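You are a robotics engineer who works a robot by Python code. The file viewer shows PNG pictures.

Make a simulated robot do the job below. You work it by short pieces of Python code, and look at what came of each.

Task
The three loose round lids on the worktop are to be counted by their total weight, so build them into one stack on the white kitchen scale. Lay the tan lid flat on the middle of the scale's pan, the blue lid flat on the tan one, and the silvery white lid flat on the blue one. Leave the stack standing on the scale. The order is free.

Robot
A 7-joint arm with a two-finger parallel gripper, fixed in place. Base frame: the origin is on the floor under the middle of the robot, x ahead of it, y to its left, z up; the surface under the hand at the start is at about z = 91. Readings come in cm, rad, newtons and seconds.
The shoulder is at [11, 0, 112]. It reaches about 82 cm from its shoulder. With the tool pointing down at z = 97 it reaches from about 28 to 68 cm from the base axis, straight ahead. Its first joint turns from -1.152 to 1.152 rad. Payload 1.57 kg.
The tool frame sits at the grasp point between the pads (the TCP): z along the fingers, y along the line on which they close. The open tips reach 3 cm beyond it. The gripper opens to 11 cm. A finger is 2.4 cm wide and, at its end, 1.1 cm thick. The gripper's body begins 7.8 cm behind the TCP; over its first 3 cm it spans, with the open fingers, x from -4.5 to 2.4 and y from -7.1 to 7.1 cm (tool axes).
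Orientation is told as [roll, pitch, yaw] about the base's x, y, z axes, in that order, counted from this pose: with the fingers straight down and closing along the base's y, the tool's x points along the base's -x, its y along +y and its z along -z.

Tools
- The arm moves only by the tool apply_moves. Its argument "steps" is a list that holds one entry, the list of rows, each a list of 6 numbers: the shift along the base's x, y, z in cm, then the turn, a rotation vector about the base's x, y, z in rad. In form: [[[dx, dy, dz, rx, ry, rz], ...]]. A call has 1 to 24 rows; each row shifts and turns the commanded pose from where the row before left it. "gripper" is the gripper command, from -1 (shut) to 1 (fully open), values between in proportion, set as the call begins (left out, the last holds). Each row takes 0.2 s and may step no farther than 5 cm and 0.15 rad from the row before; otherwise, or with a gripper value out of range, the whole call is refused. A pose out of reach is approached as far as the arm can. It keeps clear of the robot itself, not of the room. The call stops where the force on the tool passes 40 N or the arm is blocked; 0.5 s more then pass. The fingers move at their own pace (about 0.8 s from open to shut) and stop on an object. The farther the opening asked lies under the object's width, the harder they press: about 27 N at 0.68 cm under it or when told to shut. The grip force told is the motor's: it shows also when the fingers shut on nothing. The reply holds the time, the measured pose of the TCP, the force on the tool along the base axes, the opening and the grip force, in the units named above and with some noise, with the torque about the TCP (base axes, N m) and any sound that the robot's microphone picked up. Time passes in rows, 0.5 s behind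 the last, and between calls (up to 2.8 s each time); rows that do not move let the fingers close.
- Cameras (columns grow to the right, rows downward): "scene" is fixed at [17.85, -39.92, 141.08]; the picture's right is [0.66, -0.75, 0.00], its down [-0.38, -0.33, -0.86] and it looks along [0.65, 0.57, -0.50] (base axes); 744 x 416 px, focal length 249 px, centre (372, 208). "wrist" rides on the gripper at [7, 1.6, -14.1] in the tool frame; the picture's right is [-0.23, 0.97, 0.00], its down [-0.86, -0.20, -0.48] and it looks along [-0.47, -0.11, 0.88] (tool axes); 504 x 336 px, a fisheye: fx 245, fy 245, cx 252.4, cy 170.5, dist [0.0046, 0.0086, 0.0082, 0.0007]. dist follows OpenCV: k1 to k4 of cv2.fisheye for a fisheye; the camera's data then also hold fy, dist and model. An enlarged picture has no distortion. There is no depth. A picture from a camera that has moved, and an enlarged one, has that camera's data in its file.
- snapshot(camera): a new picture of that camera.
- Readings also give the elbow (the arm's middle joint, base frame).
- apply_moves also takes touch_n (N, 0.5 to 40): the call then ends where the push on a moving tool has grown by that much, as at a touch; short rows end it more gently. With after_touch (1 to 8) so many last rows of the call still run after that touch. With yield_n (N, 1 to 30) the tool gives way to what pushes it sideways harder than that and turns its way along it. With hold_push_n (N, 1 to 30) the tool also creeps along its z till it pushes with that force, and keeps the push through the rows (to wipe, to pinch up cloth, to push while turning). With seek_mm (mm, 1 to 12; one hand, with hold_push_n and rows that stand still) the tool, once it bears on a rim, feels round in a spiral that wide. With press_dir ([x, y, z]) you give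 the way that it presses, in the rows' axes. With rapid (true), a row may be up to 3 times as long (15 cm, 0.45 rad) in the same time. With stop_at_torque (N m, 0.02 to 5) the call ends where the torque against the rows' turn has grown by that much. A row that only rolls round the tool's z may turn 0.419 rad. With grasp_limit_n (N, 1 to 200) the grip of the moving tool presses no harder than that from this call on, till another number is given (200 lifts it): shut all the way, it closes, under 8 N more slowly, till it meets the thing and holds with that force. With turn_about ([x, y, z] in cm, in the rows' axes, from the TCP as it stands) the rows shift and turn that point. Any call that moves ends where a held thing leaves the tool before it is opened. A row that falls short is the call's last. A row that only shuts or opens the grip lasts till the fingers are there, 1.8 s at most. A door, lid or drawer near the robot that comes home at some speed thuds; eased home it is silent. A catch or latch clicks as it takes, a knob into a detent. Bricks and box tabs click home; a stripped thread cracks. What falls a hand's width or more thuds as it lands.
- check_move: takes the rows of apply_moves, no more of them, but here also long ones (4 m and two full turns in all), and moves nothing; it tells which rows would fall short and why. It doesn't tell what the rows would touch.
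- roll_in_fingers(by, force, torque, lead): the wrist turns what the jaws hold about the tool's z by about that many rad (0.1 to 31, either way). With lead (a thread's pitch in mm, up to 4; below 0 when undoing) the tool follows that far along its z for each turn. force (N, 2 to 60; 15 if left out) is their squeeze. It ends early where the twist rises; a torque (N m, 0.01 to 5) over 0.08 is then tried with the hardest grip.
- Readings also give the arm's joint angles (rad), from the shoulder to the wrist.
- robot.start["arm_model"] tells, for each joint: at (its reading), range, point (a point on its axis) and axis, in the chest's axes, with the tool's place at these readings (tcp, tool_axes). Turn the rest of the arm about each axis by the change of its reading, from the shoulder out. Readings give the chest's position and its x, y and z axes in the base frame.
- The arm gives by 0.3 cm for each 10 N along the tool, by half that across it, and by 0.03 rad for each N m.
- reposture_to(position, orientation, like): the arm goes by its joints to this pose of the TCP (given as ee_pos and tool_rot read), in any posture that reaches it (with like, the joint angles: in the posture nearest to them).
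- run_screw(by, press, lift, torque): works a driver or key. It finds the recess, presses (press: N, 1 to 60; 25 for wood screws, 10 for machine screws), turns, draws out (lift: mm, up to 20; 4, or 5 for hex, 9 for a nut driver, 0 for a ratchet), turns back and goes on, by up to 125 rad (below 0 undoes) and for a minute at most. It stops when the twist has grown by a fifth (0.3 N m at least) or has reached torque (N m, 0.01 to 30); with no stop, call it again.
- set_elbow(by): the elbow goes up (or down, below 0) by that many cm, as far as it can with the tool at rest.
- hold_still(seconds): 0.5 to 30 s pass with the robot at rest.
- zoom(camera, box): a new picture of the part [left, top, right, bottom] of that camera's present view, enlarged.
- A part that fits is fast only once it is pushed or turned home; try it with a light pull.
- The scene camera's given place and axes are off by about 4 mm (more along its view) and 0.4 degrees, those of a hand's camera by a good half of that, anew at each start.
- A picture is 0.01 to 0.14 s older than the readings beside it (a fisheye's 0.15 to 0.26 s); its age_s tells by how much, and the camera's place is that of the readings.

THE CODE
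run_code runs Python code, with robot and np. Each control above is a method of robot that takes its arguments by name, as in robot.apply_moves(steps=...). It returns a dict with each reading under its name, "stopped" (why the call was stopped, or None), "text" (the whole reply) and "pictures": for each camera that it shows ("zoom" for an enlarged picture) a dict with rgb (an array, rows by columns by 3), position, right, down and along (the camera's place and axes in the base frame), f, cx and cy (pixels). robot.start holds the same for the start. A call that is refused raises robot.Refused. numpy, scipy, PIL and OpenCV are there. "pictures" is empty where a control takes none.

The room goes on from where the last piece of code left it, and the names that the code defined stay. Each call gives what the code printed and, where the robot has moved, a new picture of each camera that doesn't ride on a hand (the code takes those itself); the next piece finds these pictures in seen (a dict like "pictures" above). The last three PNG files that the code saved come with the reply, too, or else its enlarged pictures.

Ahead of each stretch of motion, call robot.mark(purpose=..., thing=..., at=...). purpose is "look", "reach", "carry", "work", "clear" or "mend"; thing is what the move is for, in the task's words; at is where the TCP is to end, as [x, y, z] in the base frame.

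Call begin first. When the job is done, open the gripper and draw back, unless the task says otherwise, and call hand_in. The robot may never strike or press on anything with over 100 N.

Request:
begin()

```text
The code runs in /workdir/runs/start0.
clock: 0.0
ee_pos: [46.09, 4.32, 120.08]
tool_rot: [0.0, 0.0, -0.002]
ft_force: [-0.3, 0.2, 0.4]
torque: [-0.03, 0.0, -0.01]
opening: 11.02
gripper_force: 0.0
joint angles: [-0.257, 0.236, -0.007, 1.461, 0.002, 1.445, 0.251]
elbow: [21.13, 2.81, 144.01]
chest position: [11.1, 0.01, 112.07]
chest axes: [[1.0, 0.0004, 0.0], [-0.0004, 1.0, 0.0], [0.0, 0.0, 1.0]]
at 0 s; pictures: scene
```

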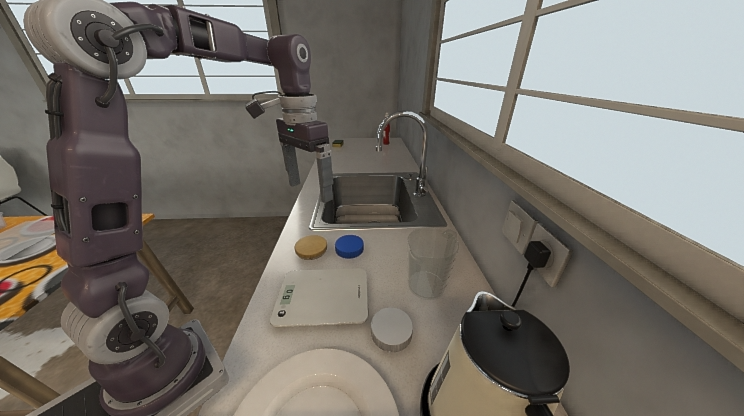

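```python
from PIL import Image
import json
def save(p,name,scale=1):
    im=Image.fromarray(np.asarray(p['rgb']).astype(np.uint8))
    if scale!=1: im=im.resize((int(im.width*scale),int(im.height*scale)),Image.LANCZOS)
    im.save(name)
def info(p): print({k:(np.round(v,4).tolist() if not isinstance(v,str) else v) for k,v in p.items() if k!='rgb'}, p['rgb'].shape)
print(robot.start.keys())
print(robot.start['arm_model'])
s0=robot.start['pictures']['scene']; info(s0)
z0=robot.zoom(camera='scene',box=[255,215,455,365])['pictures']['zoom']; info(z0)
w0=robot.snapshot(camera='wrist')['pictures']['wrist']; info(w0)
save(z0,'z0.png'); save(w0,'w0.png',2)
```

```text
dict_keys(['stopped', 'text', 'clock', 'ee_pos', 'tool_rot', 'ft_force', 'torque', 'opening', 'gripper_force', 'joint angles', 'elbow', 'chest position', 'chest axes', 'pictures', 'arm_model'])
{'at': [-0.25744, 0.23579, -0.00646, 1.46049, 0.0014, 1.44513, 0.25063], 'range': [[-1.11701, 1.11701], [-1.46608, 2.05949], [-2.56563, 2.56563], [0.03491, 2.56563], [-2.86234, 2.86234], [-2.00713, 2.00713], [-3.00197, 3.00197]], 'point': [[0.0, 0.0, -11.4], [0.0, 0.0, 0.0], [2.28, 0.6, 9.81], [10.13, 2.65, 32.08], [17.95, 4.66, 33.78], [35.02, 4.25, 31.7], [35.02, 4.25, 25.3]], 'axis': [[0.0, 0.0, -1.0], [-0.2546, 0.9671, 0.0], [0.2259, 0.0595, 0.9723], [-0.2486, 0.9686, -0.0015], [0.961, 0.2464, -0.1252], [-0.2484, 0.9687, -0.0001], [0.0001, 0.0, -1.0]], 'slides': [False, False, False, False, False, False, False], 'tcp': [35.03, 4.25, 8.0], 'tool_axes': [[-1.0, -0.0004, -0.0001], [-0.0004, 1.0, 0.0], [0.0001, 0.0, -1.0]]}
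{'position': [17.85, -39.92, 141.08], 'right': [0.6646, -0.7472, 0.0], 'down': [-0.3754, -0.3339, -0.8647], 'along': [0.646, 0.5747, -0.5024], 'f': 248.7, 'cx': 372.0, 'cy': 208.0, 'age_s': 0.044} (416, 744, 3)
{'position': [17.85, -39.92, 141.08], 'right': [0.6646, -0.7472, 0.0], 'down': [-0.3754, -0.3339, -0.8647], 'along': [0.646, 0.5747, -0.5024], 'f': 689.9, 'cx': 419.1, 'cy': -19.4, 'age_s': 0.044} (416, 744, 3)
{'position': [39.08, 5.93, 133.97], 'right': [0.2248, 0.9744, -0.0001], 'down': [0.8552, -0.1973, 0.4792], 'along': [0.4669, -0.1079, -0.8777], 'f': 245.0, 'cx': 252.4, 'cy': 170.5, 'fy': 245.0, 'dist': [0.0046, 0.0086, 0.0082, 0.0007], 'model': 'fisheye', 'age_s': 0.2} (336, 504, 3)
at 0 s; pictures: z0.png, w0.png
```

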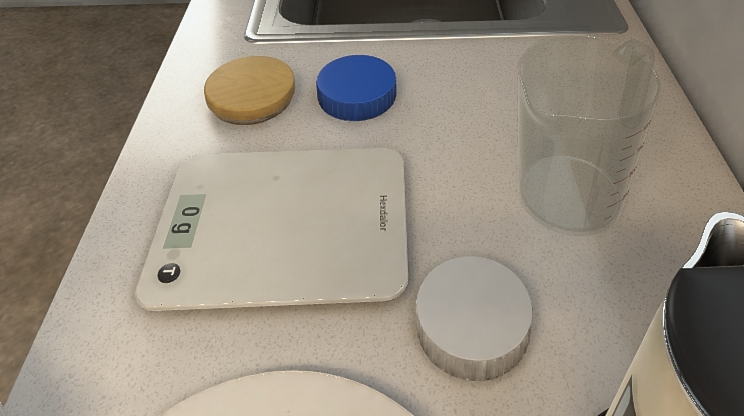

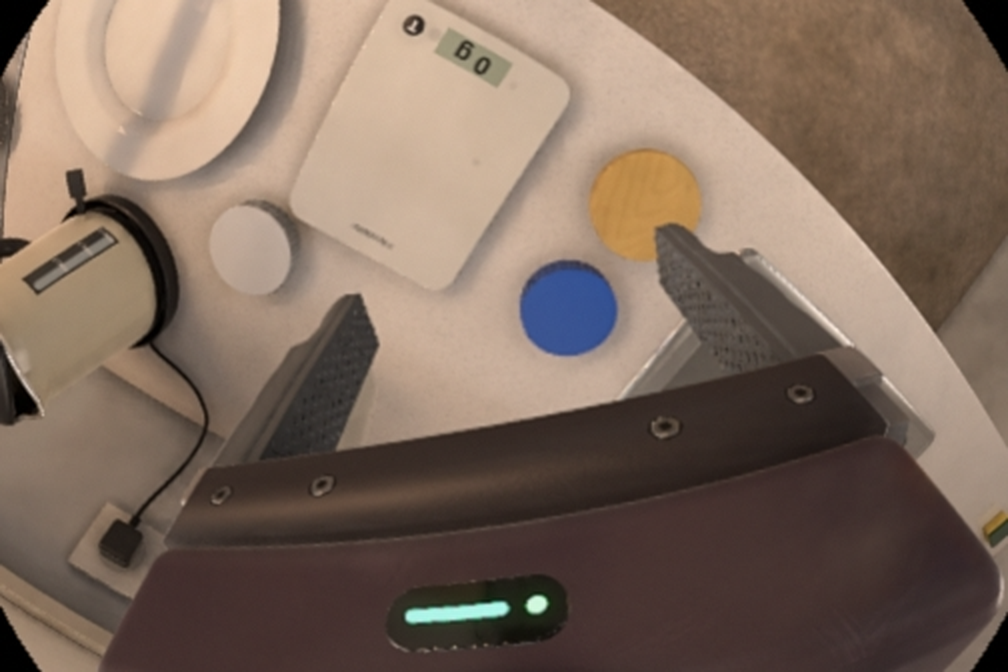

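```python
def Z(cam,box):
    p=robot.zoom(camera=cam,box=box)['pictures']['zoom']; return p
sA=Z('scene',[285,222,375,272]); info(sA); save(sA,'sA.png',1.5)
sB=Z('scene',[345,300,445,356]); info(sB); save(sB,'sB.png',1.5)
sC=Z('scene',[255,260,385,333]); info(sC); save(sC,'sC.png',1.5)
```

```text
{'position': [17.85, -39.92, 141.08], 'right': [0.6646, -0.7472, 0.0], 'down': [-0.3754, -0.3339, -0.8647], 'along': [0.646, 0.5747, -0.5024], 'f': 2056.3, 'cx': 719.2, 'cy': -114.4, 'age_s': 0.044} (416, 744, 3)
{'position': [17.85, -39.92, 141.08], 'right': [0.6646, -0.7472, 0.0], 'down': [-0.3754, -0.3339, -0.8647], 'along': [0.646, 0.5747, -0.5024], 'f': 1847.8, 'cx': 201.1, 'cy': -683.4, 'age_s': 0.044} (416, 744, 3)
{'position': [17.85, -39.92, 141.08], 'right': [0.6646, -0.7472, 0.0], 'down': [-0.3754, -0.3339, -0.8647], 'along': [0.646, 0.5747, -0.5024], 'f': 1417.5, 'cx': 668.3, 'cy': -296.3, 'age_s': 0.044} (416, 744, 3)
at 0 s; pictures: sA.png, sB.png, sC.png
```

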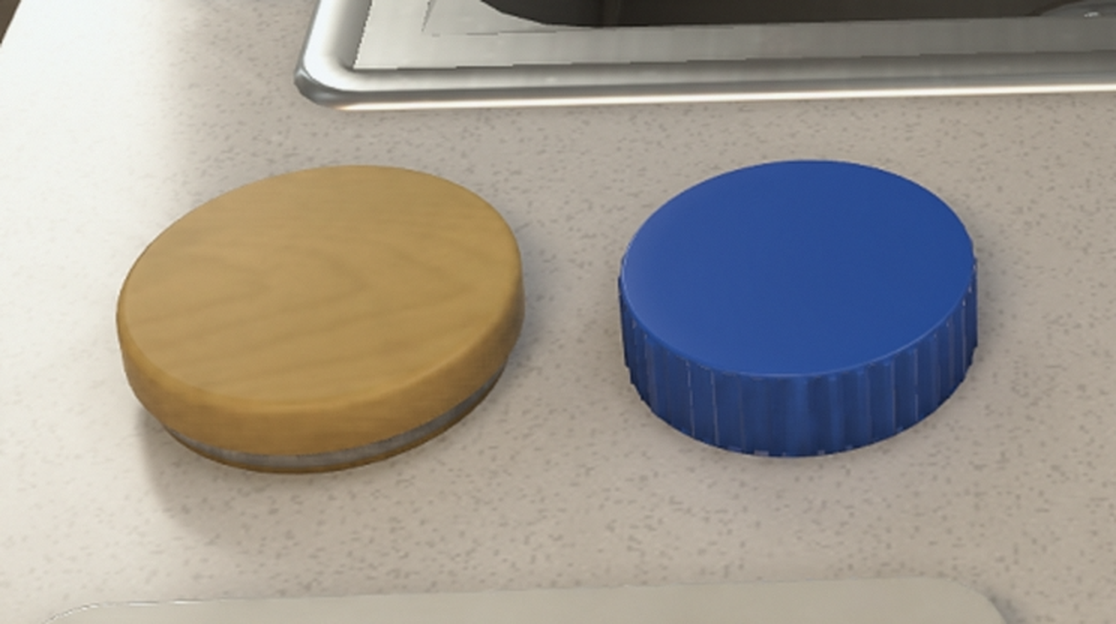

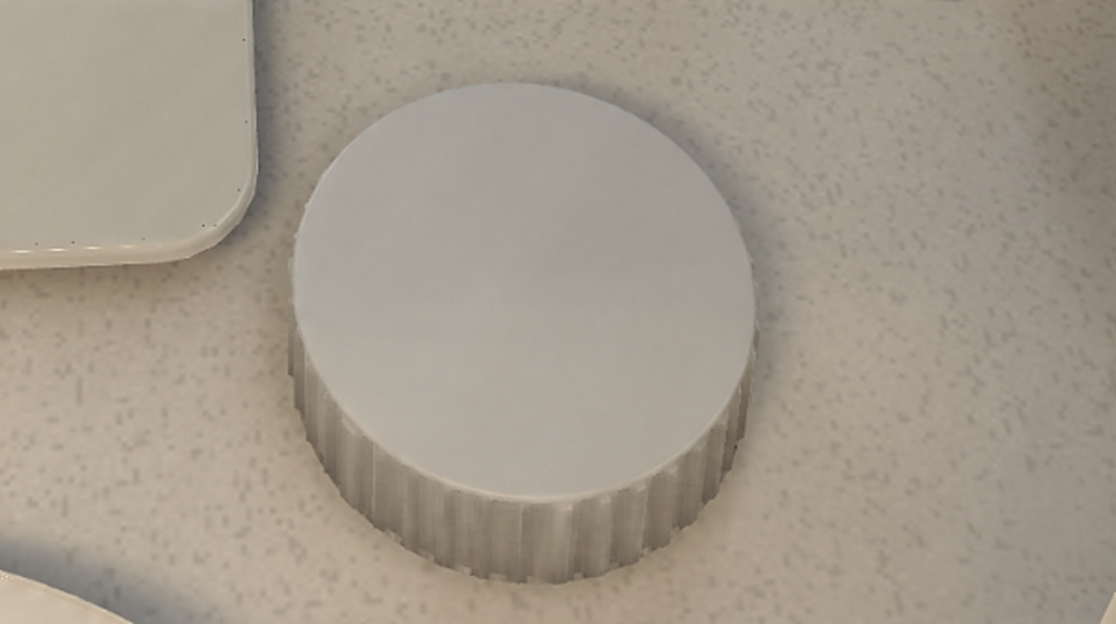

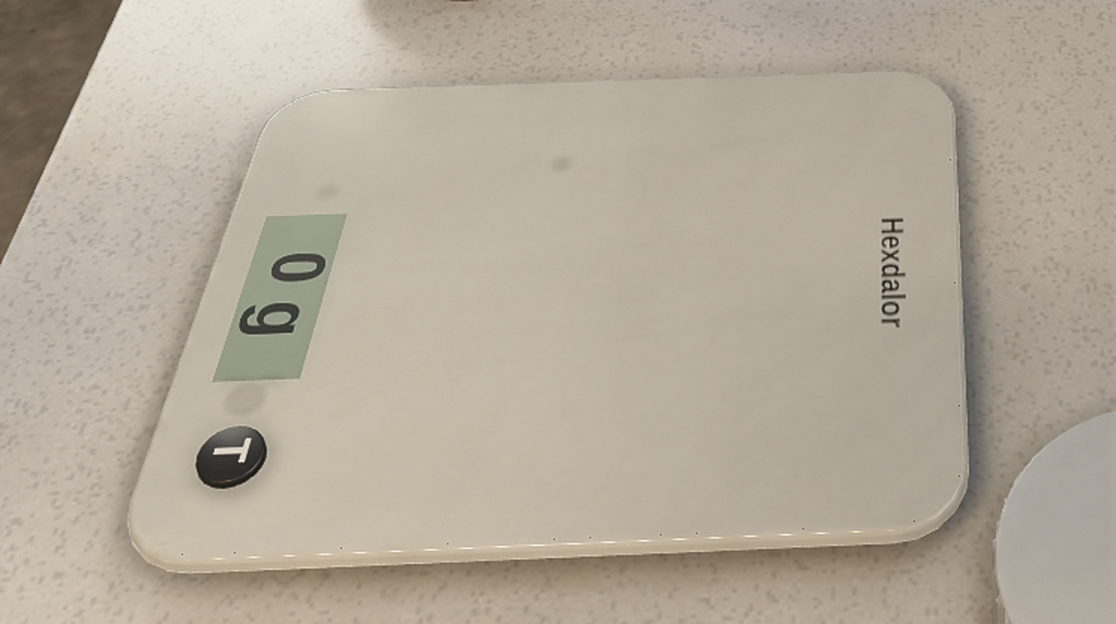

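```python
wA=Z('wrist',[230,65,380,185]); info(wA); save(wA,'wA.png',2)
wB=Z('wrist',[80,90,180,160]); info(wB); save(wB,'wB.png',2)
wC=Z('wrist',[120,0,310,155]); info(wC); save(wC,'wC.png',2)
```

```text
{'position': [39.08, 5.93, 133.97], 'right': [0.2248, 0.9744, -0.0001], 'down': [0.8552, -0.1973, 0.4792], 'along': [0.4669, -0.1079, -0.8777], 'f': 708.4, 'cx': 69.1, 'cy': 408.5, 'age_s': 0.2} (504, 504, 3)
{'position': [39.08, 5.93, 133.97], 'right': [0.2248, 0.9744, -0.0001], 'down': [0.8552, -0.1973, 0.4792], 'along': [0.4669, -0.1079, -0.8777], 'f': 876.3, 'cx': 770.6, 'cy': 451.1, 'age_s': 0.2} (504, 504, 3)
{'position': [39.08, 5.93, 133.97], 'right': [0.2248, 0.9744, -0.0001], 'down': [0.8552, -0.1973, 0.4792], 'along': [0.4669, -0.1079, -0.8777], 'f': 497.1, 'cx': 361.5, 'cy': 500.6, 'age_s': 0.2} (504, 504, 3)
at 0 s; pictures: wA.png, wB.png, wC.png
```

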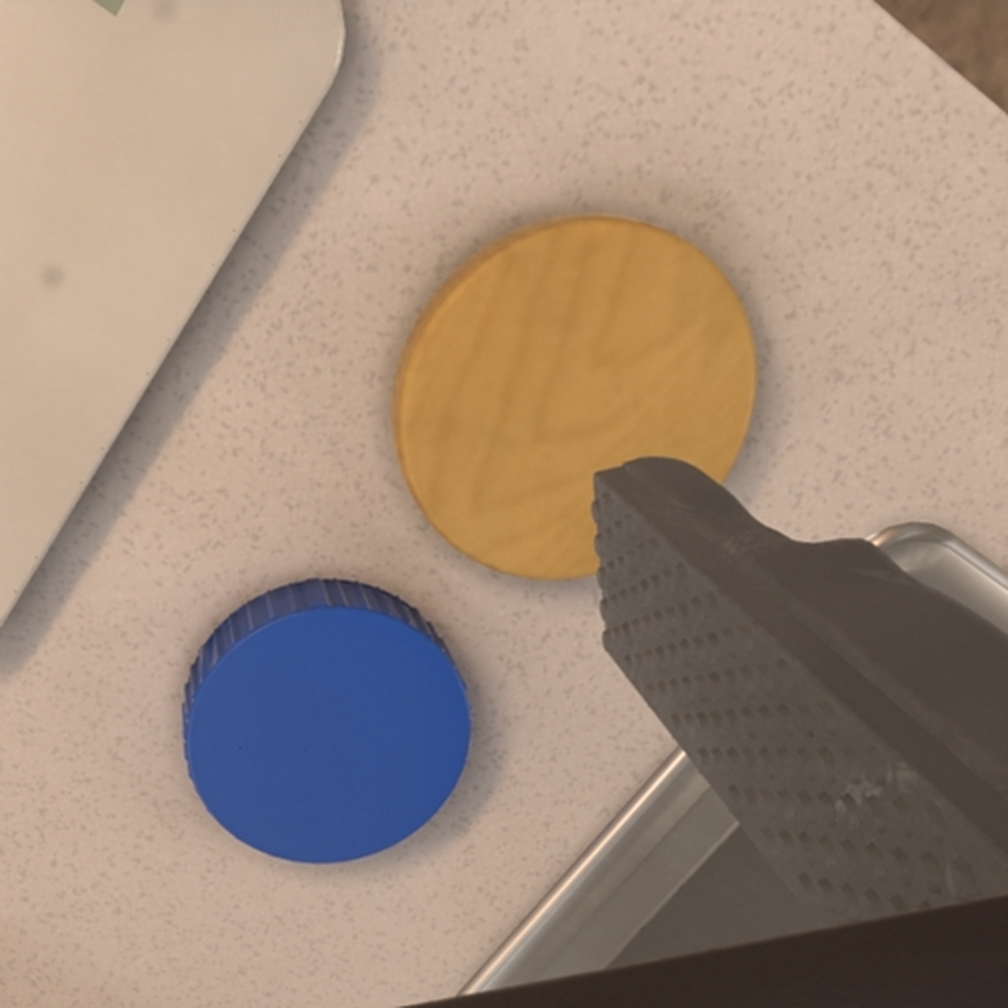

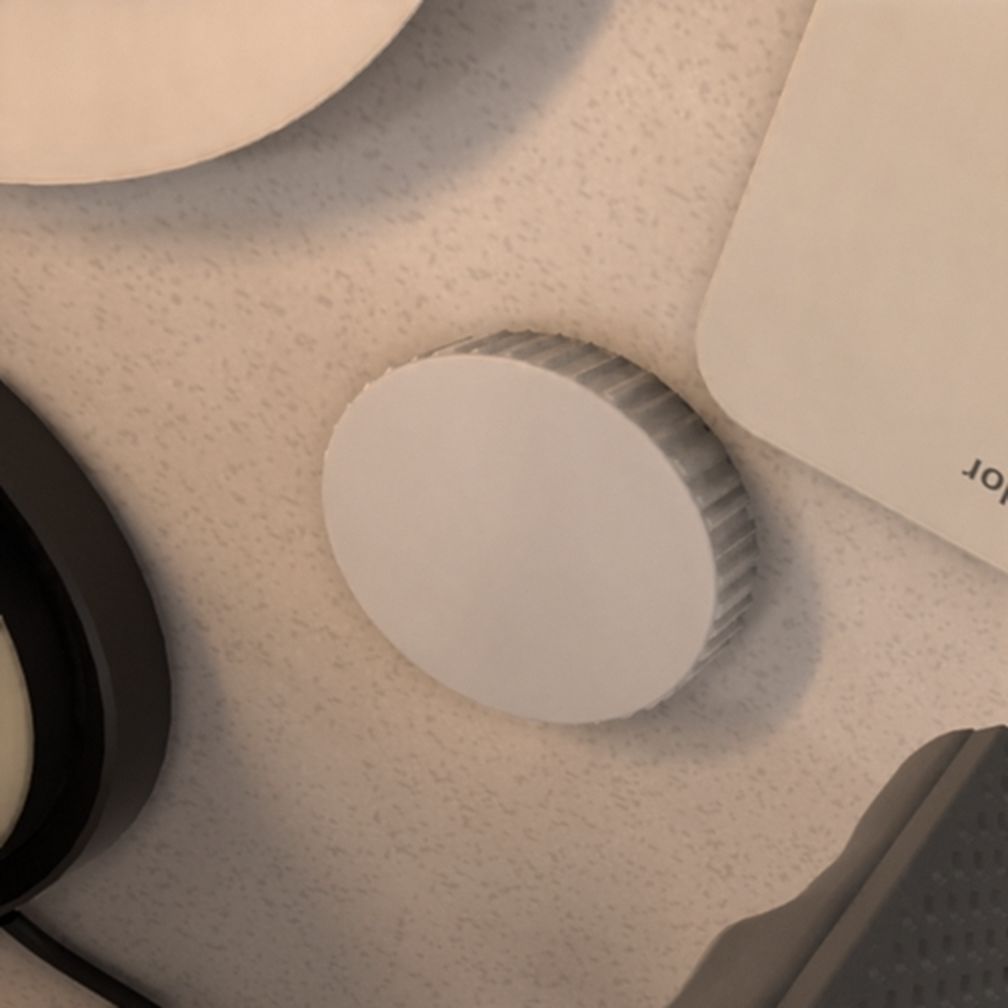

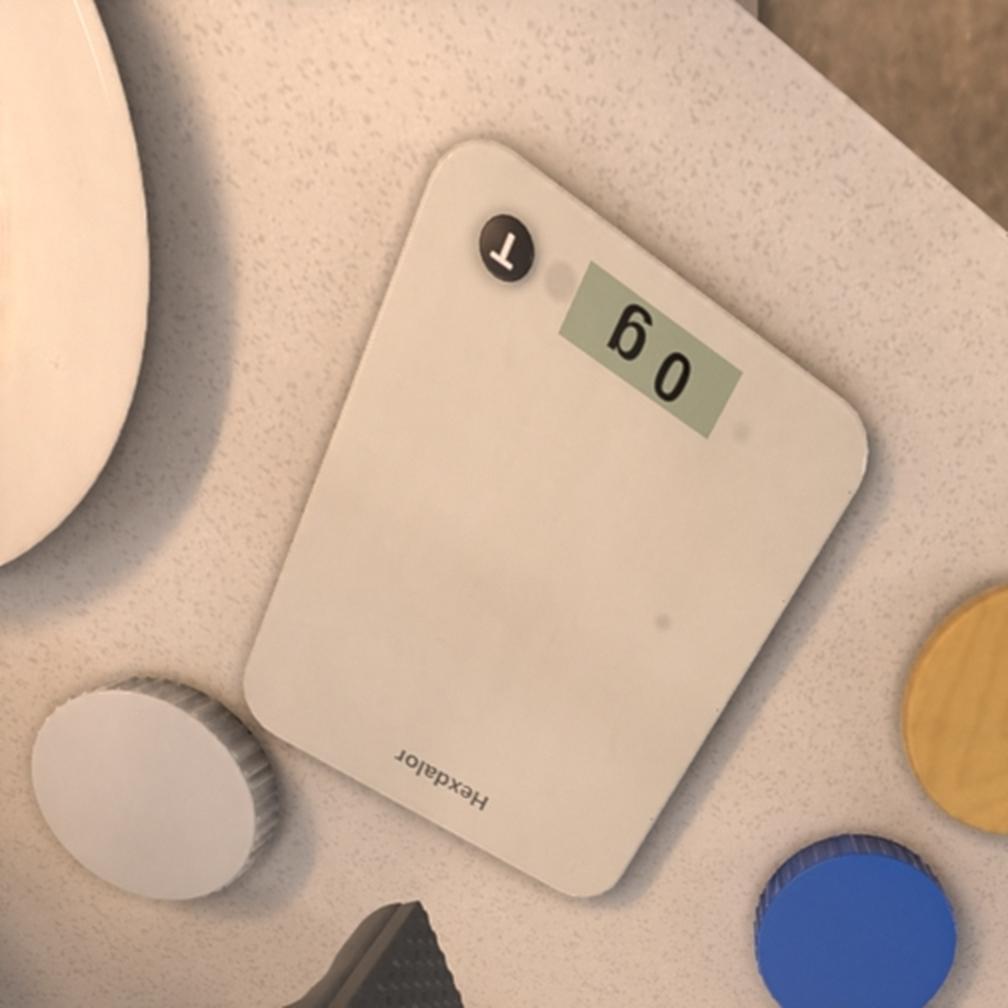

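```python
from scipy.optimize import least_squares
def ray(p,u,v,s=1):
    u=(u+0.5)/s-0.5; v=(v+0.5)/s-0.5
    d=np.array(p['along'])+np.array(p['right'])*(u-p['cx'])/p['f']+np.array(p['down'])*(v-p['cy'])/p['f']
    return np.array(p['position'],float),d/np.linalg.norm(d)
def onz(p,u,v,z,s=1):
    o,d=ray(p,u,v,s); return o+d*(z-o[2])/d[2]
def proj(p,X,s=1):
    d=np.asarray(X)-np.array(p['position']); a=d@np.array(p['along'])
    return np.stack([(p['cx']+p['f']*(d@np.array(p['right']))/a+.5)*s-.5,(p['cy']+p['f']*(d@np.array(p['down']))/a+.5)*s-.5],-1)
def tri(*rs):
    A=np.zeros((3,3));b=np.zeros(3)
    for o,d in rs:
        M=np.eye(3)-np.outer(d,d);A+=M;b+=M@o
    X=np.linalg.solve(A,b)
    return X,[np.linalg.norm(np.cross(X-o,d)) for o,d in rs]
pairs={'T':((231,453),(507,248)),'d1':((266,216),(742,372)),'d2':((347,213),(709,438)),'d3':((300,378),(559,332)),'d4':((212,381),(591,261)),'spot':((561,164),(662,621)),'spot2':((327,190),(741,432)),'H':((892,219),(487,804)),'r':((891,327),(398,754))}
for k,(a,b) in pairs.items():
    X,e=tri(ray(sC,*a,1.5),ray(wC,*b,2)); print(k,X.round(2),np.round(e,2))
def circ(p,pts,z,s):
    P=np.array([onz(p,u,v,z,s)[:2] for u,v in pts])
    r=least_squares(lambda c:np.linalg.norm(P-c[:2],axis=1)-c[2],[*P.mean(0),3])
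    return r.x.round(2),np.abs(r.fun).max().round(2)
blue_s=[(622,272),(650,215),(720,174),(805,160),(890,174),(950,208),(973,255),(945,315),(880,356),(790,376),(700,365),(645,328)]
blue_w=[(188,735),(210,675),(260,628),(335,606),(410,624),(455,668),(470,725),(450,790),(395,843),(320,863),(250,845),(205,797)]
wh_s=[(294,280),(320,183),(400,110),(515,83),(620,107),(710,185),(755,300),(730,400),(650,472),(540,499),(420,469),(330,388)]
wh_w=[(323,490),(345,410),(400,367),(465,354),(560,376),(650,440),(705,530),(715,610),(680,685),(575,723),(460,690),(370,607)]
tan_w=[(400,410),(425,330),(490,257),(600,218),(690,247),(740,310),(755,380),(740,450),(560,579),(480,560),(425,505)]
tan_s=[(120,305),(160,238),(250,185),(355,165),(450,182),(505,222)]
for z in [92,92.5,93,93.5,94]:
    print(z,'blue',circ(sA,blue_s,z,1.5),circ(wA,blue_w,z,2))
    print(z,'white',circ(sB,wh_s,z,1.5),circ(wB,wh_w,z,2))
    print(z,'tan',circ(sA,tan_s+[(500,310),(420,372),(280,408),(180,388),(135,352)],z,1.5),circ(wA,tan_w,z,2))
```

```text
T [3.154e+01 6.000e-02 9.207e+01] [0.27 0.27]
d1 [36.8   7.07 91.6 ] [0.28 0.28]
d2 [38.54  5.43 91.49] [0.28 0.28]
d3 [34.18  1.02 91.77] [0.27 0.27]
d4 [32.49  2.71 91.83] [0.27 0.27]
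spot [44.25  2.15 91.4 ] [0.14 0.14]
spot2 [38.63  6.63 91.55] [0.28 0.28]
H [49.67 -7.18 91.45] [0.05 0.05]
r [ 46.68 -10.08  91.65] [0.06 0.06]
92 blue (array([59.71,  6.97,  4.42]), np.float64(0.08)) (array([60.  ,  7.5 ,  4.61]), np.float64(0.07))
92 white (array([ 46.1 , -20.56,   4.45]), np.float64(0.06)) (array([ 46.1 , -21.37,   4.62]), np.float64(0.1))
92 tan (array([51.23, 15.46,  4.85]), np.float64(0.08)) (array([51.06, 16.25,  5.11]), np.float64(0.1))
92.5 blue (array([59.29,  6.49,  4.38]), np.float64(0.08)) (array([59.75,  7.48,  4.55]), np.float64(0.07))
92.5 white (array([ 45.81, -20.76,   4.4 ]), np.float64(0.06)) (array([ 46.01, -21.05,   4.57]), np.float64(0.1))
92.5 tan (array([50.89, 14.89,  4.81]), np.float64(0.08)) (array([50.91, 16.13,  5.05]), np.float64(0.09))
93 blue (array([58.86,  6.01,  4.33]), np.float64(0.08)) (array([59.5 ,  7.46,  4.5 ]), np.float64(0.07))
93 white (array([ 45.53, -20.96,   4.36]), np.float64(0.06)) (array([ 45.93, -20.72,   4.51]), np.float64(0.1))
93 tan (array([50.55, 14.33,  4.76]), np.float64(0.08)) (array([50.77, 16.01,  4.99]), np.float64(0.09))
93.5 blue (array([58.43,  5.54,  4.29]), np.float64(0.08)) (array([59.25,  7.44,  4.44]), np.float64(0.07))
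93.5 white (array([ 45.24, -21.15,   4.31]), np.float64(0.06)) (array([ 45.85, -20.4 ,   4.46]), np.float64(0.1))
93.5 tan (array([50.21, 13.77,  4.71]), np.float64(0.08)) (array([50.63, 15.88,  4.93]), np.float64(0.09))
94 blue (array([58.01,  5.06,  4.24]), np.float64(0.08)) (array([59.  ,  7.42,  4.39]), np.float64(0.07))
94 white (array([ 44.95, -21.35,   4.27]), np.float64(0.05)) (array([ 45.76, -20.07,   4.4 ]), np.float64(0.1))
94 tan (array([49.87, 13.2 ,  4.66]), np.float64(0.08)) (array([50.49, 15.76,  4.87]), np.float64(0.09))
at 0 s; pictures: none, as the robot has not moved
```

```python
from scipy.spatial.transform import Rotation as Rot
np.set_printoptions(suppress=True,precision=3,linewidth=150)
def adj(p,c):
    R=Rot.from_rotvec(c[3:6]).as_matrix(); q=dict(p)
    q['position']=np.array(p['position'])+c[:3]
    for k in('right','down','along'): q[k]=R@np.array(p[k])
    return q
blue_sb=[(640,397),(690,436),(790,457),(880,440),(945,398)]
blue_wb=[(215,630),(265,592),(325,578),(385,588),(430,620)]
wh_sb=[(325,470),(380,531),(460,572),(545,584),(630,566),(700,508)]
wh_wb=[(520,330),(590,342),(660,378),(720,440),(755,520)]
def cres(p,pts,s,c,z,r):
    P=np.array([onz(p,u,v,z,s)[:2] for u,v in pts]); return np.linalg.norm(P-c,axis=1)-r
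def res(x,show=False):
    cs,cw=x[:6],x[6:12]; zt,zs=x[12:14]; b=x[14:18]; w=x[18:22]; t=x[22:26]
    R=[cs[:3]/0.5,cs[3:]/0.007,cw[:3]/0.25,cw[3:]/0.004,[(zt-91)/1.0]]
    for k,(a,bb) in pairs.items():
        if k=='T':continue
        R.append((onz(adj(sC,cs),*a,zs,1.5)-onz(adj(wC,cw),*bb,zs,2))[:2]/0.06)
    for p,c,pts,s,o,z in[(sA,cs,blue_s,1.5,b,b[2]),(wA,cw,blue_w,2,b,b[2]),(sA,cs,blue_sb,1.5,b,zt),(wA,cw,blue_wb,2,b,zt),(sB,cs,wh_s,1.5,w,w[2]),(wB,cw,wh_w,2,w,w[2]),(sB,cs,wh_sb,1.5,w,zt),(wB,cw,wh_wb,2,w,zt),(sA,cs,tan_s,1.5,t,t[2]),(wA,cw,tan_w,2,t,t[2])]:
        R.append(cres(adj(p,c),pts,s,o[:2],z,o[3]+(0.08 if z==zt else 0))/0.06)
    if show:
        for r in R: print(np.round(r,1))
    return np.concatenate(R)
x0=np.r_[np.zeros(12),90.5,92,59.5,7,93,4.5,46,-21,93,4.5,51,16,93,5]
r=least_squares(res,x0); x=r.x; res(x,True)
sd=np.sqrt(np.diag(np.linalg.inv(r.jac.T@r.jac)))
for n,sl in[('cs',slice(0,6)),('cw',slice(6,12)),('z',slice(12,14)),('blue',slice(14,18)),('white',slice(18,22)),('tan',slice(22,26))]: print(n,x[sl],sd[sl])
```

```text
[-0.2  0.5  1.4]
[ 0.6 -1.2  1.6]
[ 0.1 -0.3 -0.8]
[-0.2  0.4 -0.7]
[0.4]
[-0.3  0.9]
[ 0.1 -0.8]
[ 0.5 -0.6]
[-0.4  0.5]
[0.  0.3]
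[0.5 0.7]
[-0.4 -0.7]
[-0.7  0.1]
[-0.3  0.2  0.4  0.1 -0.7  0.6  1.  -0.6 -1.1  0.4  1.6 -0.3]
[ 0.4 -0.5 -0.3  0.3  0.4  0.1 -0.4 -1.1 -0.1  0.8  0.6 -1.1]
[-0.1 -0.   0.8  0.4 -0.6]
[-0.4 -0.4 -0.5  0.1  0.2]
[ 0.  -0.1 -0.4  0.3  0.8 -0.9  0.2  0.4 -0.3 -0.1 -0.1 -0.4]
[ 0.9  1.2  0.6  0.3 -0.2 -0.3 -0.3  0.4  1.2  0.4 -0.6 -1.6]
[-0.3  0.  -0.1  0.1  0.6 -0.9]
[ 0.  -0.3 -0.  -0.3 -0.4]
[-0.1 -0.9 -0.1  1.  -0.2 -0.1]
[ 0.4  0.3  0.5  1.  -0.4 -1.   0.   0.7  0.8 -0.4 -1.6]
cs [-0.125  0.266  0.701  0.004 -0.008  0.011] [0.332 0.437 0.274 0.003 0.002 0.003]
cw [ 0.031 -0.067 -0.203 -0.001  0.002 -0.003] [0.232 0.242 0.221 0.003 0.003 0.003]
z [91.445 93.164] [0.491 0.469]
blue [58.92   7.27  93.877  4.379] [0.37  0.286 0.471 0.047]
white [ 45.65  -20.14   93.891   4.384] [0.286 0.294 0.465 0.046]
tan [50.512 15.643 93.713  4.872] [0.318 0.334 0.489 0.059]
at 0 s; pictures: none, as the robot has not moved
```

```python
import cv2
cs,cw=x[:6].copy(),x[6:12].copy(); zt,zs=x[12:14]
# scale edges in wC
E={'left':[(425,190),(340,420),(250,660)],'back':[(275,733),(420,812),(555,886)],'right':[(625,870),(740,675),(855,492)],'front':[(520,152),(680,273),(845,398)]}
L={}
for k,pts in E.items():
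    P=np.array([onz(adj(wC,cw),u,v,zs,2)[:2] for u,v in pts]); m=P.mean(0); d=np.linalg.svd(P-m)[2][0]; L[k]=(m,d); print(k,m,np.degrees(np.arctan2(d[1],d[0])))
def inter(a,b):
    t=np.linalg.solve(np.c_[a[1],-b[1]],b[0]-a[0]); return a[0]+t[0]*a[1]
C=np.array([inter(L[a],L[b]) for a,b in[('left','back'),('back','right'),('right','front'),('front','left')]]); print(C,C.mean(0),np.linalg.norm(C-np.roll(C,1,0),axis=1))
sW=Z('scene',[215,190,600,416])
def ortho(p,z,xr=(15,80),yr=(-50,30),k=12):
    ys=np.linspace(yr[1],yr[0],int((yr[1]-yr[0])*k)+1); xs=np.linspace(xr[1],xr[0],int((xr[1]-xr[0])*k)+1)
    Y,X=np.meshgrid(ys,xs); P=np.stack([X,Y,np.full_like(X,z)],-1)
    if p.get('model')=='fisheye':
        d=P-np.array(p['position']); a=d@np.array(p['along']); u=d@np.array(p['right']); v=d@np.array(p['down']); rr=np.hypot(u,v); th=np.arctan2(rr,a); kk=p['dist']
        td=th*(1+kk[0]*th**2+kk[1]*th**4+kk[2]*th**6+kk[3]*th**8); uv=np.stack([p['cx']+p['f']*td*u/rr,p['cy']+p['f']*td*v/rr],-1)
    else: uv=proj(p,P)
    im=cv2.remap(np.asarray(p['rgb']).astype(np.uint8),uv[...,0].astype(np.float32),uv[...,1].astype(np.float32),cv2.INTER_CUBIC)
    for gx in range(int(np.ceil(xr[0]/10)*10),int(xr[1])+1,10):
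        r_=int((xr[1]-gx)*k); cv2.line(im,(0,r_),(im.shape[1],r_),(0,255,0),1); cv2.putText(im,f'x{gx}',(2,r_-2),0,.5,(255,0,0))
    for gy in range(int(np.ceil(yr[0]/10)*10),int(yr[1])+1,10):
        c_=int((yr[1]-gy)*k); cv2.line(im,(c_,0),(c_,im.shape[0]),(0,255,0),1); cv2.putText(im,f'y{gy}',(c_+2,12),0,.5,(255,0,0))
    return im
Image.fromarray(ortho(adj(sW,cs),zt)).save('o1.png'); Image.fromarray(ortho(adj(w0,cw),zt+1.5)).save('o2.png'); save(sW,'sW.png',1.5)
```

```text
left [35.273 -7.563] -44.80894443267568
back [48.866 -9.596] 45.30598193446896
right [46.988  4.367] 135.056684126004
front [33.631  5.843] 44.86520328079819
[[ 43.142 -15.381]
 [ 54.884  -3.513]
 [ 39.578  11.762]
 [ 27.71   -0.051]] [41.329 -1.795] [21.753 16.695 21.624 16.746]
at 0 s; pictures: o1.png, o2.png, sW.png
```

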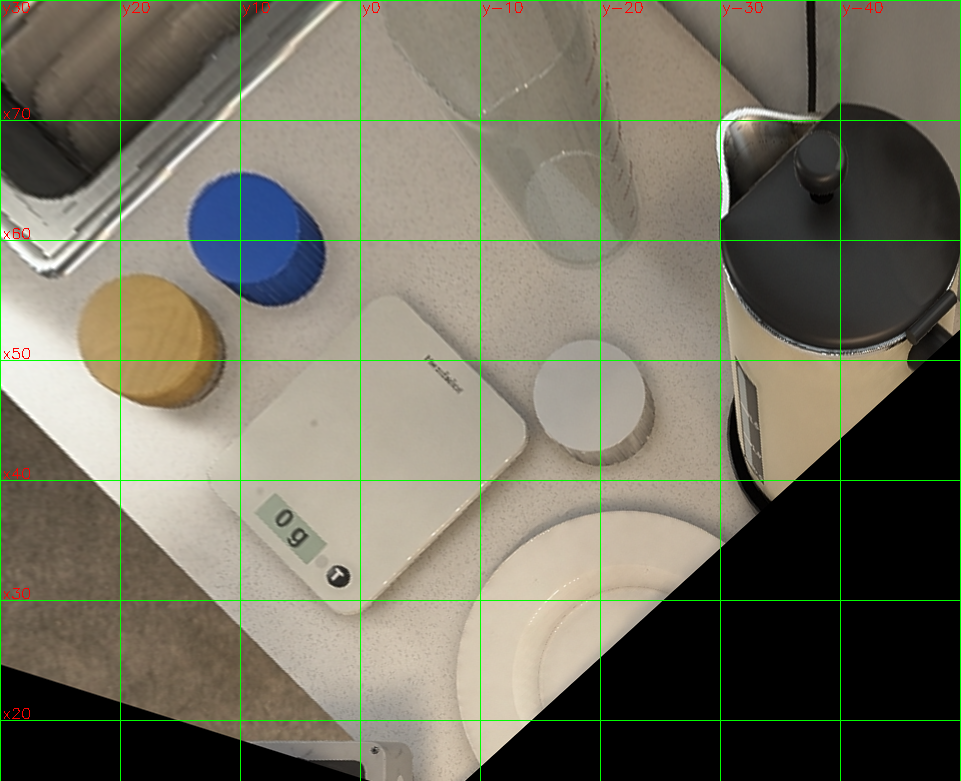

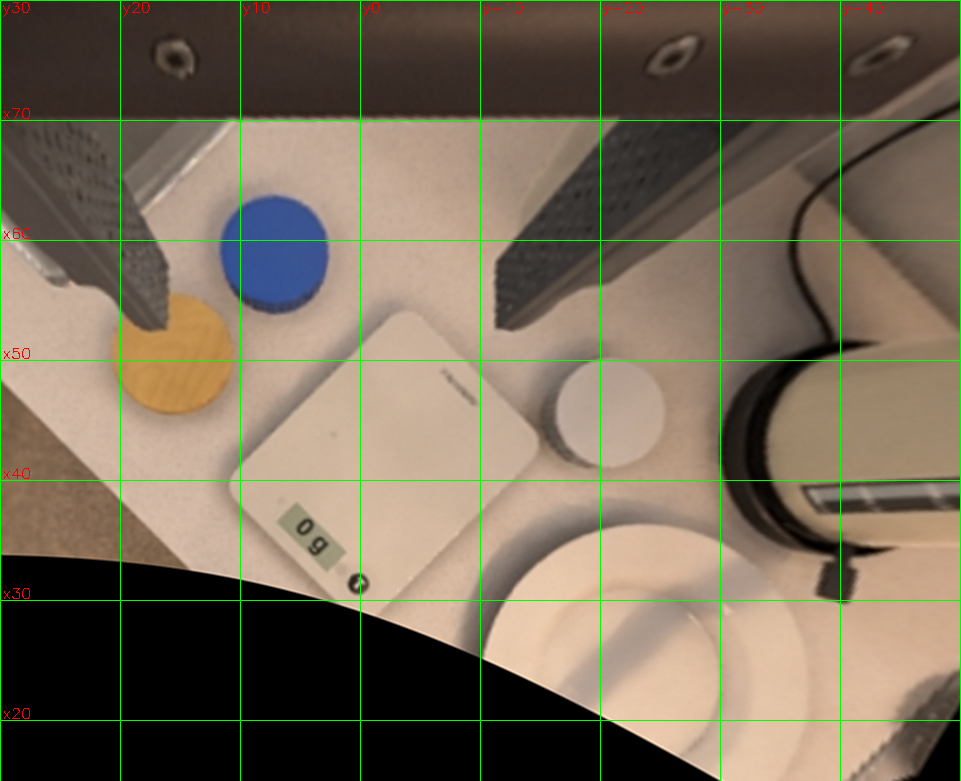

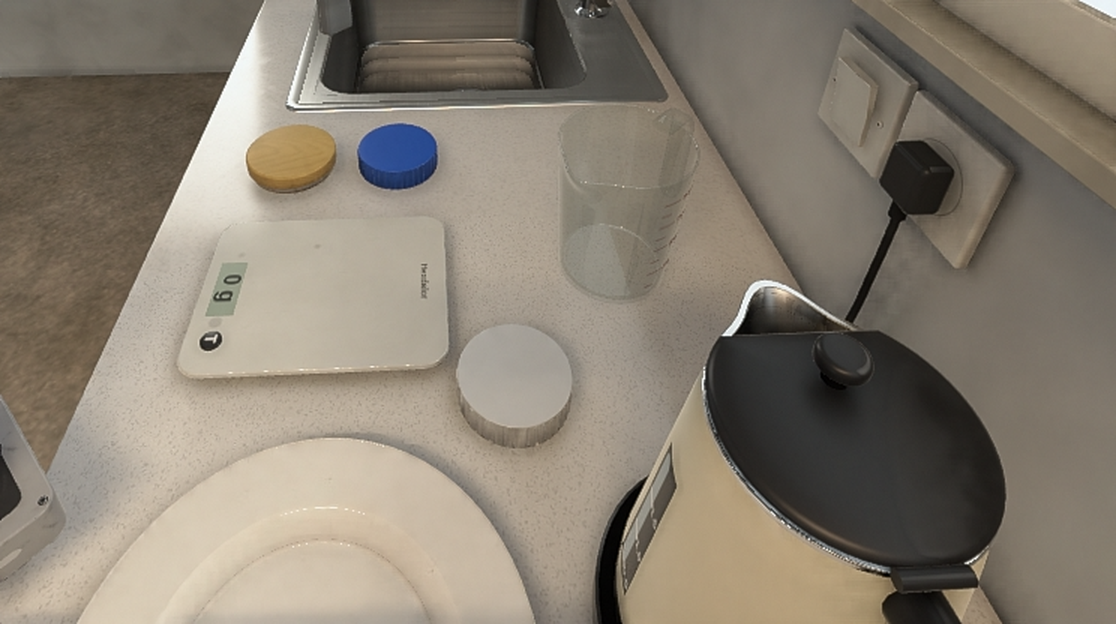

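```python
last=robot.start
def rep(r):
    global last
    last=r
    print({k:r.get(k) for k in['stopped','clock','ee_pos','tool_rot','ft_force','torque','opening','gripper_force']})
    for l in r['text'].splitlines():
        if 'sound' in l.lower() or 'mean' in l.lower(): print(l)
def rows_to(ctrl,yaw,vmax=3.6,nmin=3):
    """Bezier through control points from the present pose, eased; turning to a level pose of that yaw on the way."""
    from math import comb
    P=np.array([last['ee_pos']]+[list(c) for c in ctrl],float); n=len(P)-1
    t=np.linspace(0,1,400)[:,None]; B=sum(comb(n,i)*t**i*(1-t)**(n-i)*P[i] for i in range(n+1))
    s=np.r_[0,np.cumsum(np.linalg.norm(np.diff(B,axis=0),axis=1))]
    rv=(Rot.from_euler('xyz',[0,0,yaw])*Rot.from_euler('xyz',last['tool_rot']).inv()).as_rotvec()
    N=int(max(nmin,np.ceil(s[-1]*1.5/vmax),np.ceil(np.linalg.norm(rv)*1.5/0.13))); N=min(N,24)
    u=np.linspace(0,1,N+1); e=3*u**2-2*u**3
    Q=np.stack([np.interp(e*s[-1],s,B[:,i]) for i in range(3)],1)
    return np.c_[np.diff(Q,axis=0),np.diff(e)[:,None]*rv].tolist()
tgt=[50.5,15.64,100.5]
rows=rows_to([[50.5,15.64,110],tgt],0)
print(robot.check_move(steps=[rows])['text'])
robot.mark(purpose='reach',thing='tan lid',at=[50.5,15.64,94.9])
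rep(robot.apply_moves(steps=[rows],gripper=1))
w1=robot.snapshot(camera='wrist')['pictures']['wrist']; save(w1,'w1.png',2)
w1z=Z('wrist',[150,50,370,250]); info(w1z); save(w1z,'w1z.png',2)
s1=Z('scene',[230,130,400,275]); save(s1,'s1.png',2)
```

```text
every row is in reach
{'stopped': None, 'clock': 2.4, 'ee_pos': [50.42, 15.69, 100.3], 'tool_rot': [0.0, 0.002, -0.002], 'ft_force': [-0.2, 0.0, -0.2], 'torque': [0.01, 0.03, 0.03], 'opening': 11.02, 'gripper_force': 0.1}
{'position': [43.3, 17.33, 114.48], 'right': [0.2264, 0.974, -0.0012], 'down': [0.8558, -0.1984, 0.4779], 'along': [0.4652, -0.1092, -0.8784], 'f': 477.9, 'cx': 231.7, 'cy': 304.0, 'age_s': 0.199} (504, 504, 3)
at 2 s; pictures: scene, w1.png, w1z.png, s1.png
```

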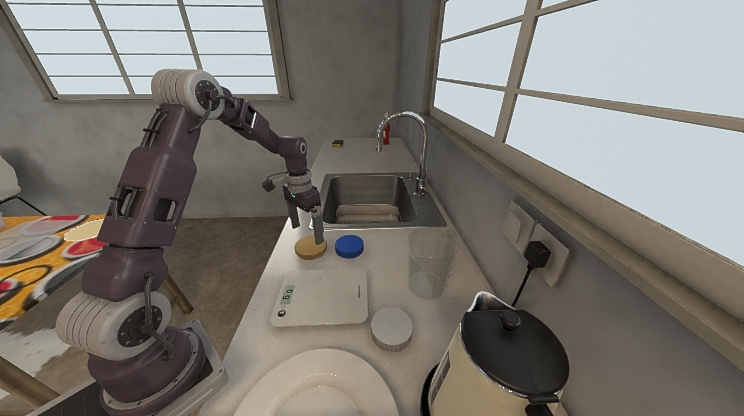

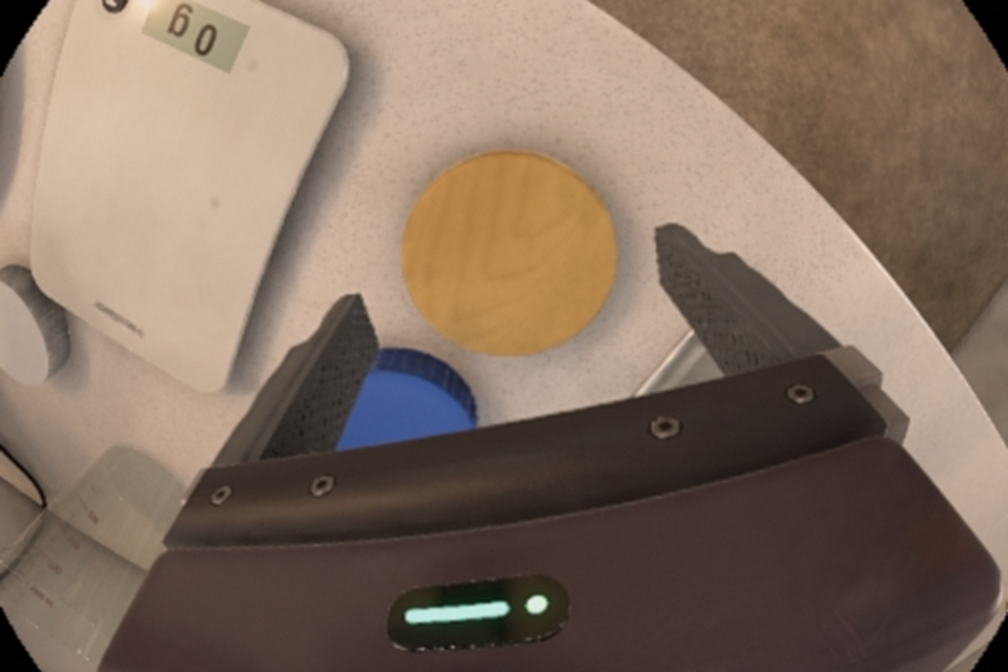

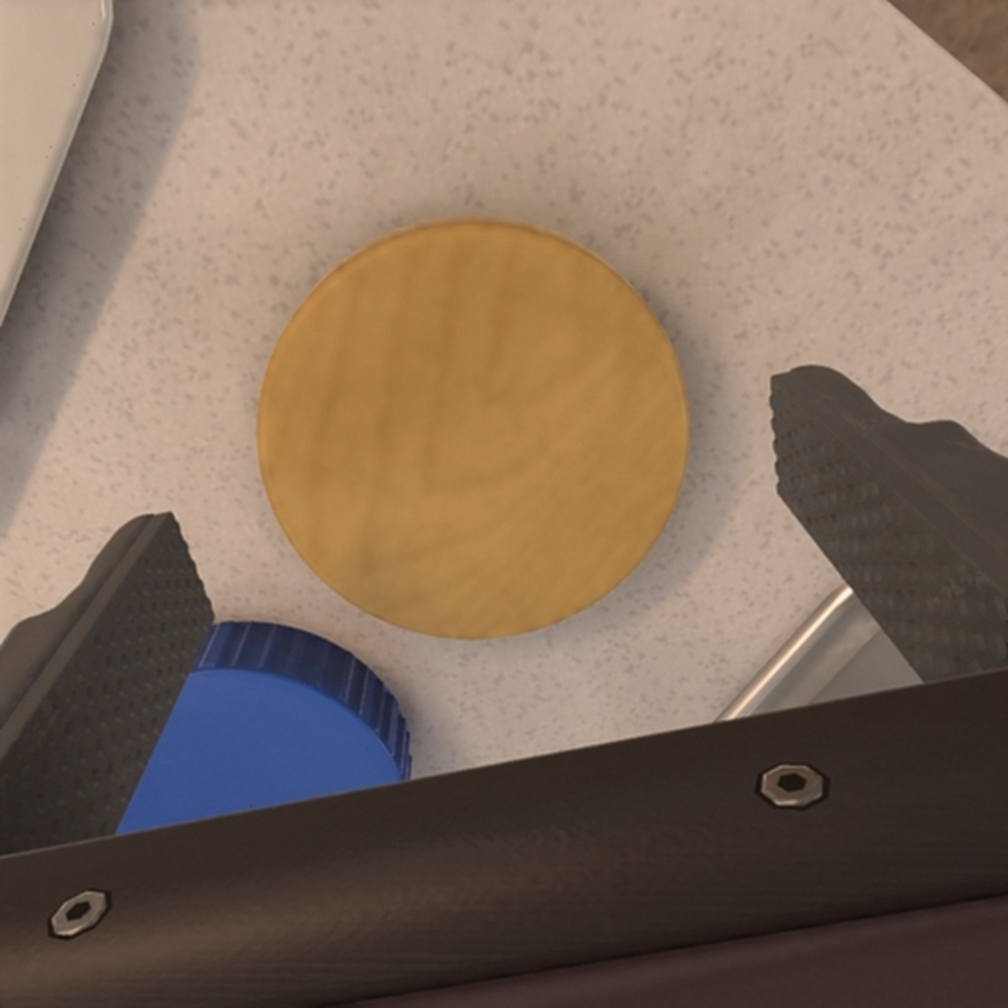

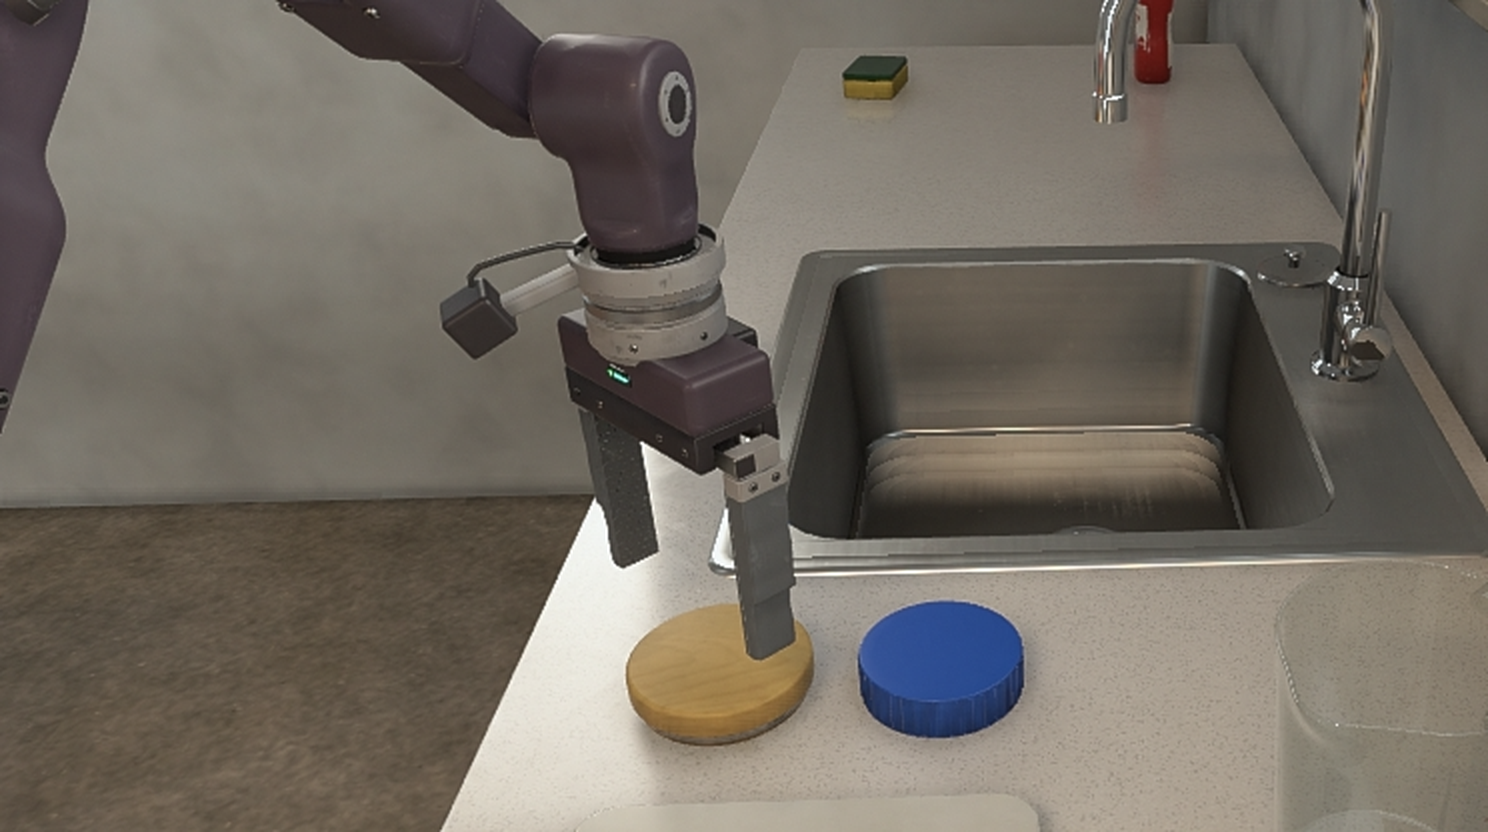

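```python
tan_w1=[(258,430),(280,340),(340,265),(470,222),(570,243),(650,310),(689,425),(665,525),(600,600),(480,639),(370,613),(290,535)]
for z in [92.5,93,93.5,94]:
    print(z,circ(wA,tan_w,z,2),circ(w1z,tan_w1,z,2))
ee=np.array(last['ee_pos'])
for n,(u,v) in {'L near':(172,513),'L far':(214,620),'R near':(771,377),'R far':(779,490)}.items():
    print(n,onz(w1z,u,v,ee[2]-3,2)-ee)
w1s=Z('wrist',[20,0,190,200]); info(w1s); save(w1s,'w1s.png',2)
s1f=Z('scene',[285,212,345,252]); info(s1f); save(s1f,'s1f.png',2)
for sx in(-1.2,1.2):
  for sy in(-6.61,-5.51,5.51,6.61):
    print(sx,sy,proj(adj(s1f,cs),ee+[sx,sy,-3],2))
```

```text
92.5 (array([50.91, 16.13,  5.05]), np.float64(0.09)) (array([50.83, 15.8 ,  5.17]), np.float64(0.07))
93 (array([50.77, 16.01,  4.99]), np.float64(0.09)) (array([50.66, 15.84,  5.05]), np.float64(0.07))
93.5 (array([50.63, 15.88,  4.93]), np.float64(0.09)) (array([50.49, 15.87,  4.93]), np.float64(0.06))
94 (array([50.49, 15.76,  4.87]), np.float64(0.09)) (array([50.32, 15.9 ,  4.81]), np.float64(0.06))
L near [-1.357 -5.539 -3.   ]
L far [ 1.079 -5.573 -3.   ]
R near [-1.408  5.99  -3.   ]
R far [ 0.824  5.971 -3.   ]
{'position': [43.3, 17.33, 114.48], 'right': [0.2264, 0.974, -0.0012], 'down': [0.8558, -0.1984, 0.4779], 'along': [0.4652, -0.1092, -0.8784], 'f': 217.6, 'cx': 466.3, 'cy': 466.3, 'age_s': 0.199} (504, 504, 3)
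{'position': [17.84, -39.93, 141.08], 'right': [0.6643, -0.7474, 0.0], 'down': [-0.3755, -0.3338, -0.8646], 'along': [0.6463, 0.5744, -0.5024], 'f': 2587.0, 'cx': 964.8, 'cy': -41.6, 'age_s': 0.044} (416, 744, 3)
-1.2 -6.61 [833.597 711.825]
-1.2 -5.51 [784.469 678.002]
-1.2 5.51 [337.034 369.961]
-1.2 6.61 [296.398 341.985]
1.2 -6.61 [972.594 632.232]
1.2 -5.51 [923.283 599.827]
1.2 5.51 [473.312 304.12 ]
1.2 6.61 [432.368 277.213]
at 2 s; pictures: w1s.png, s1f.png
```

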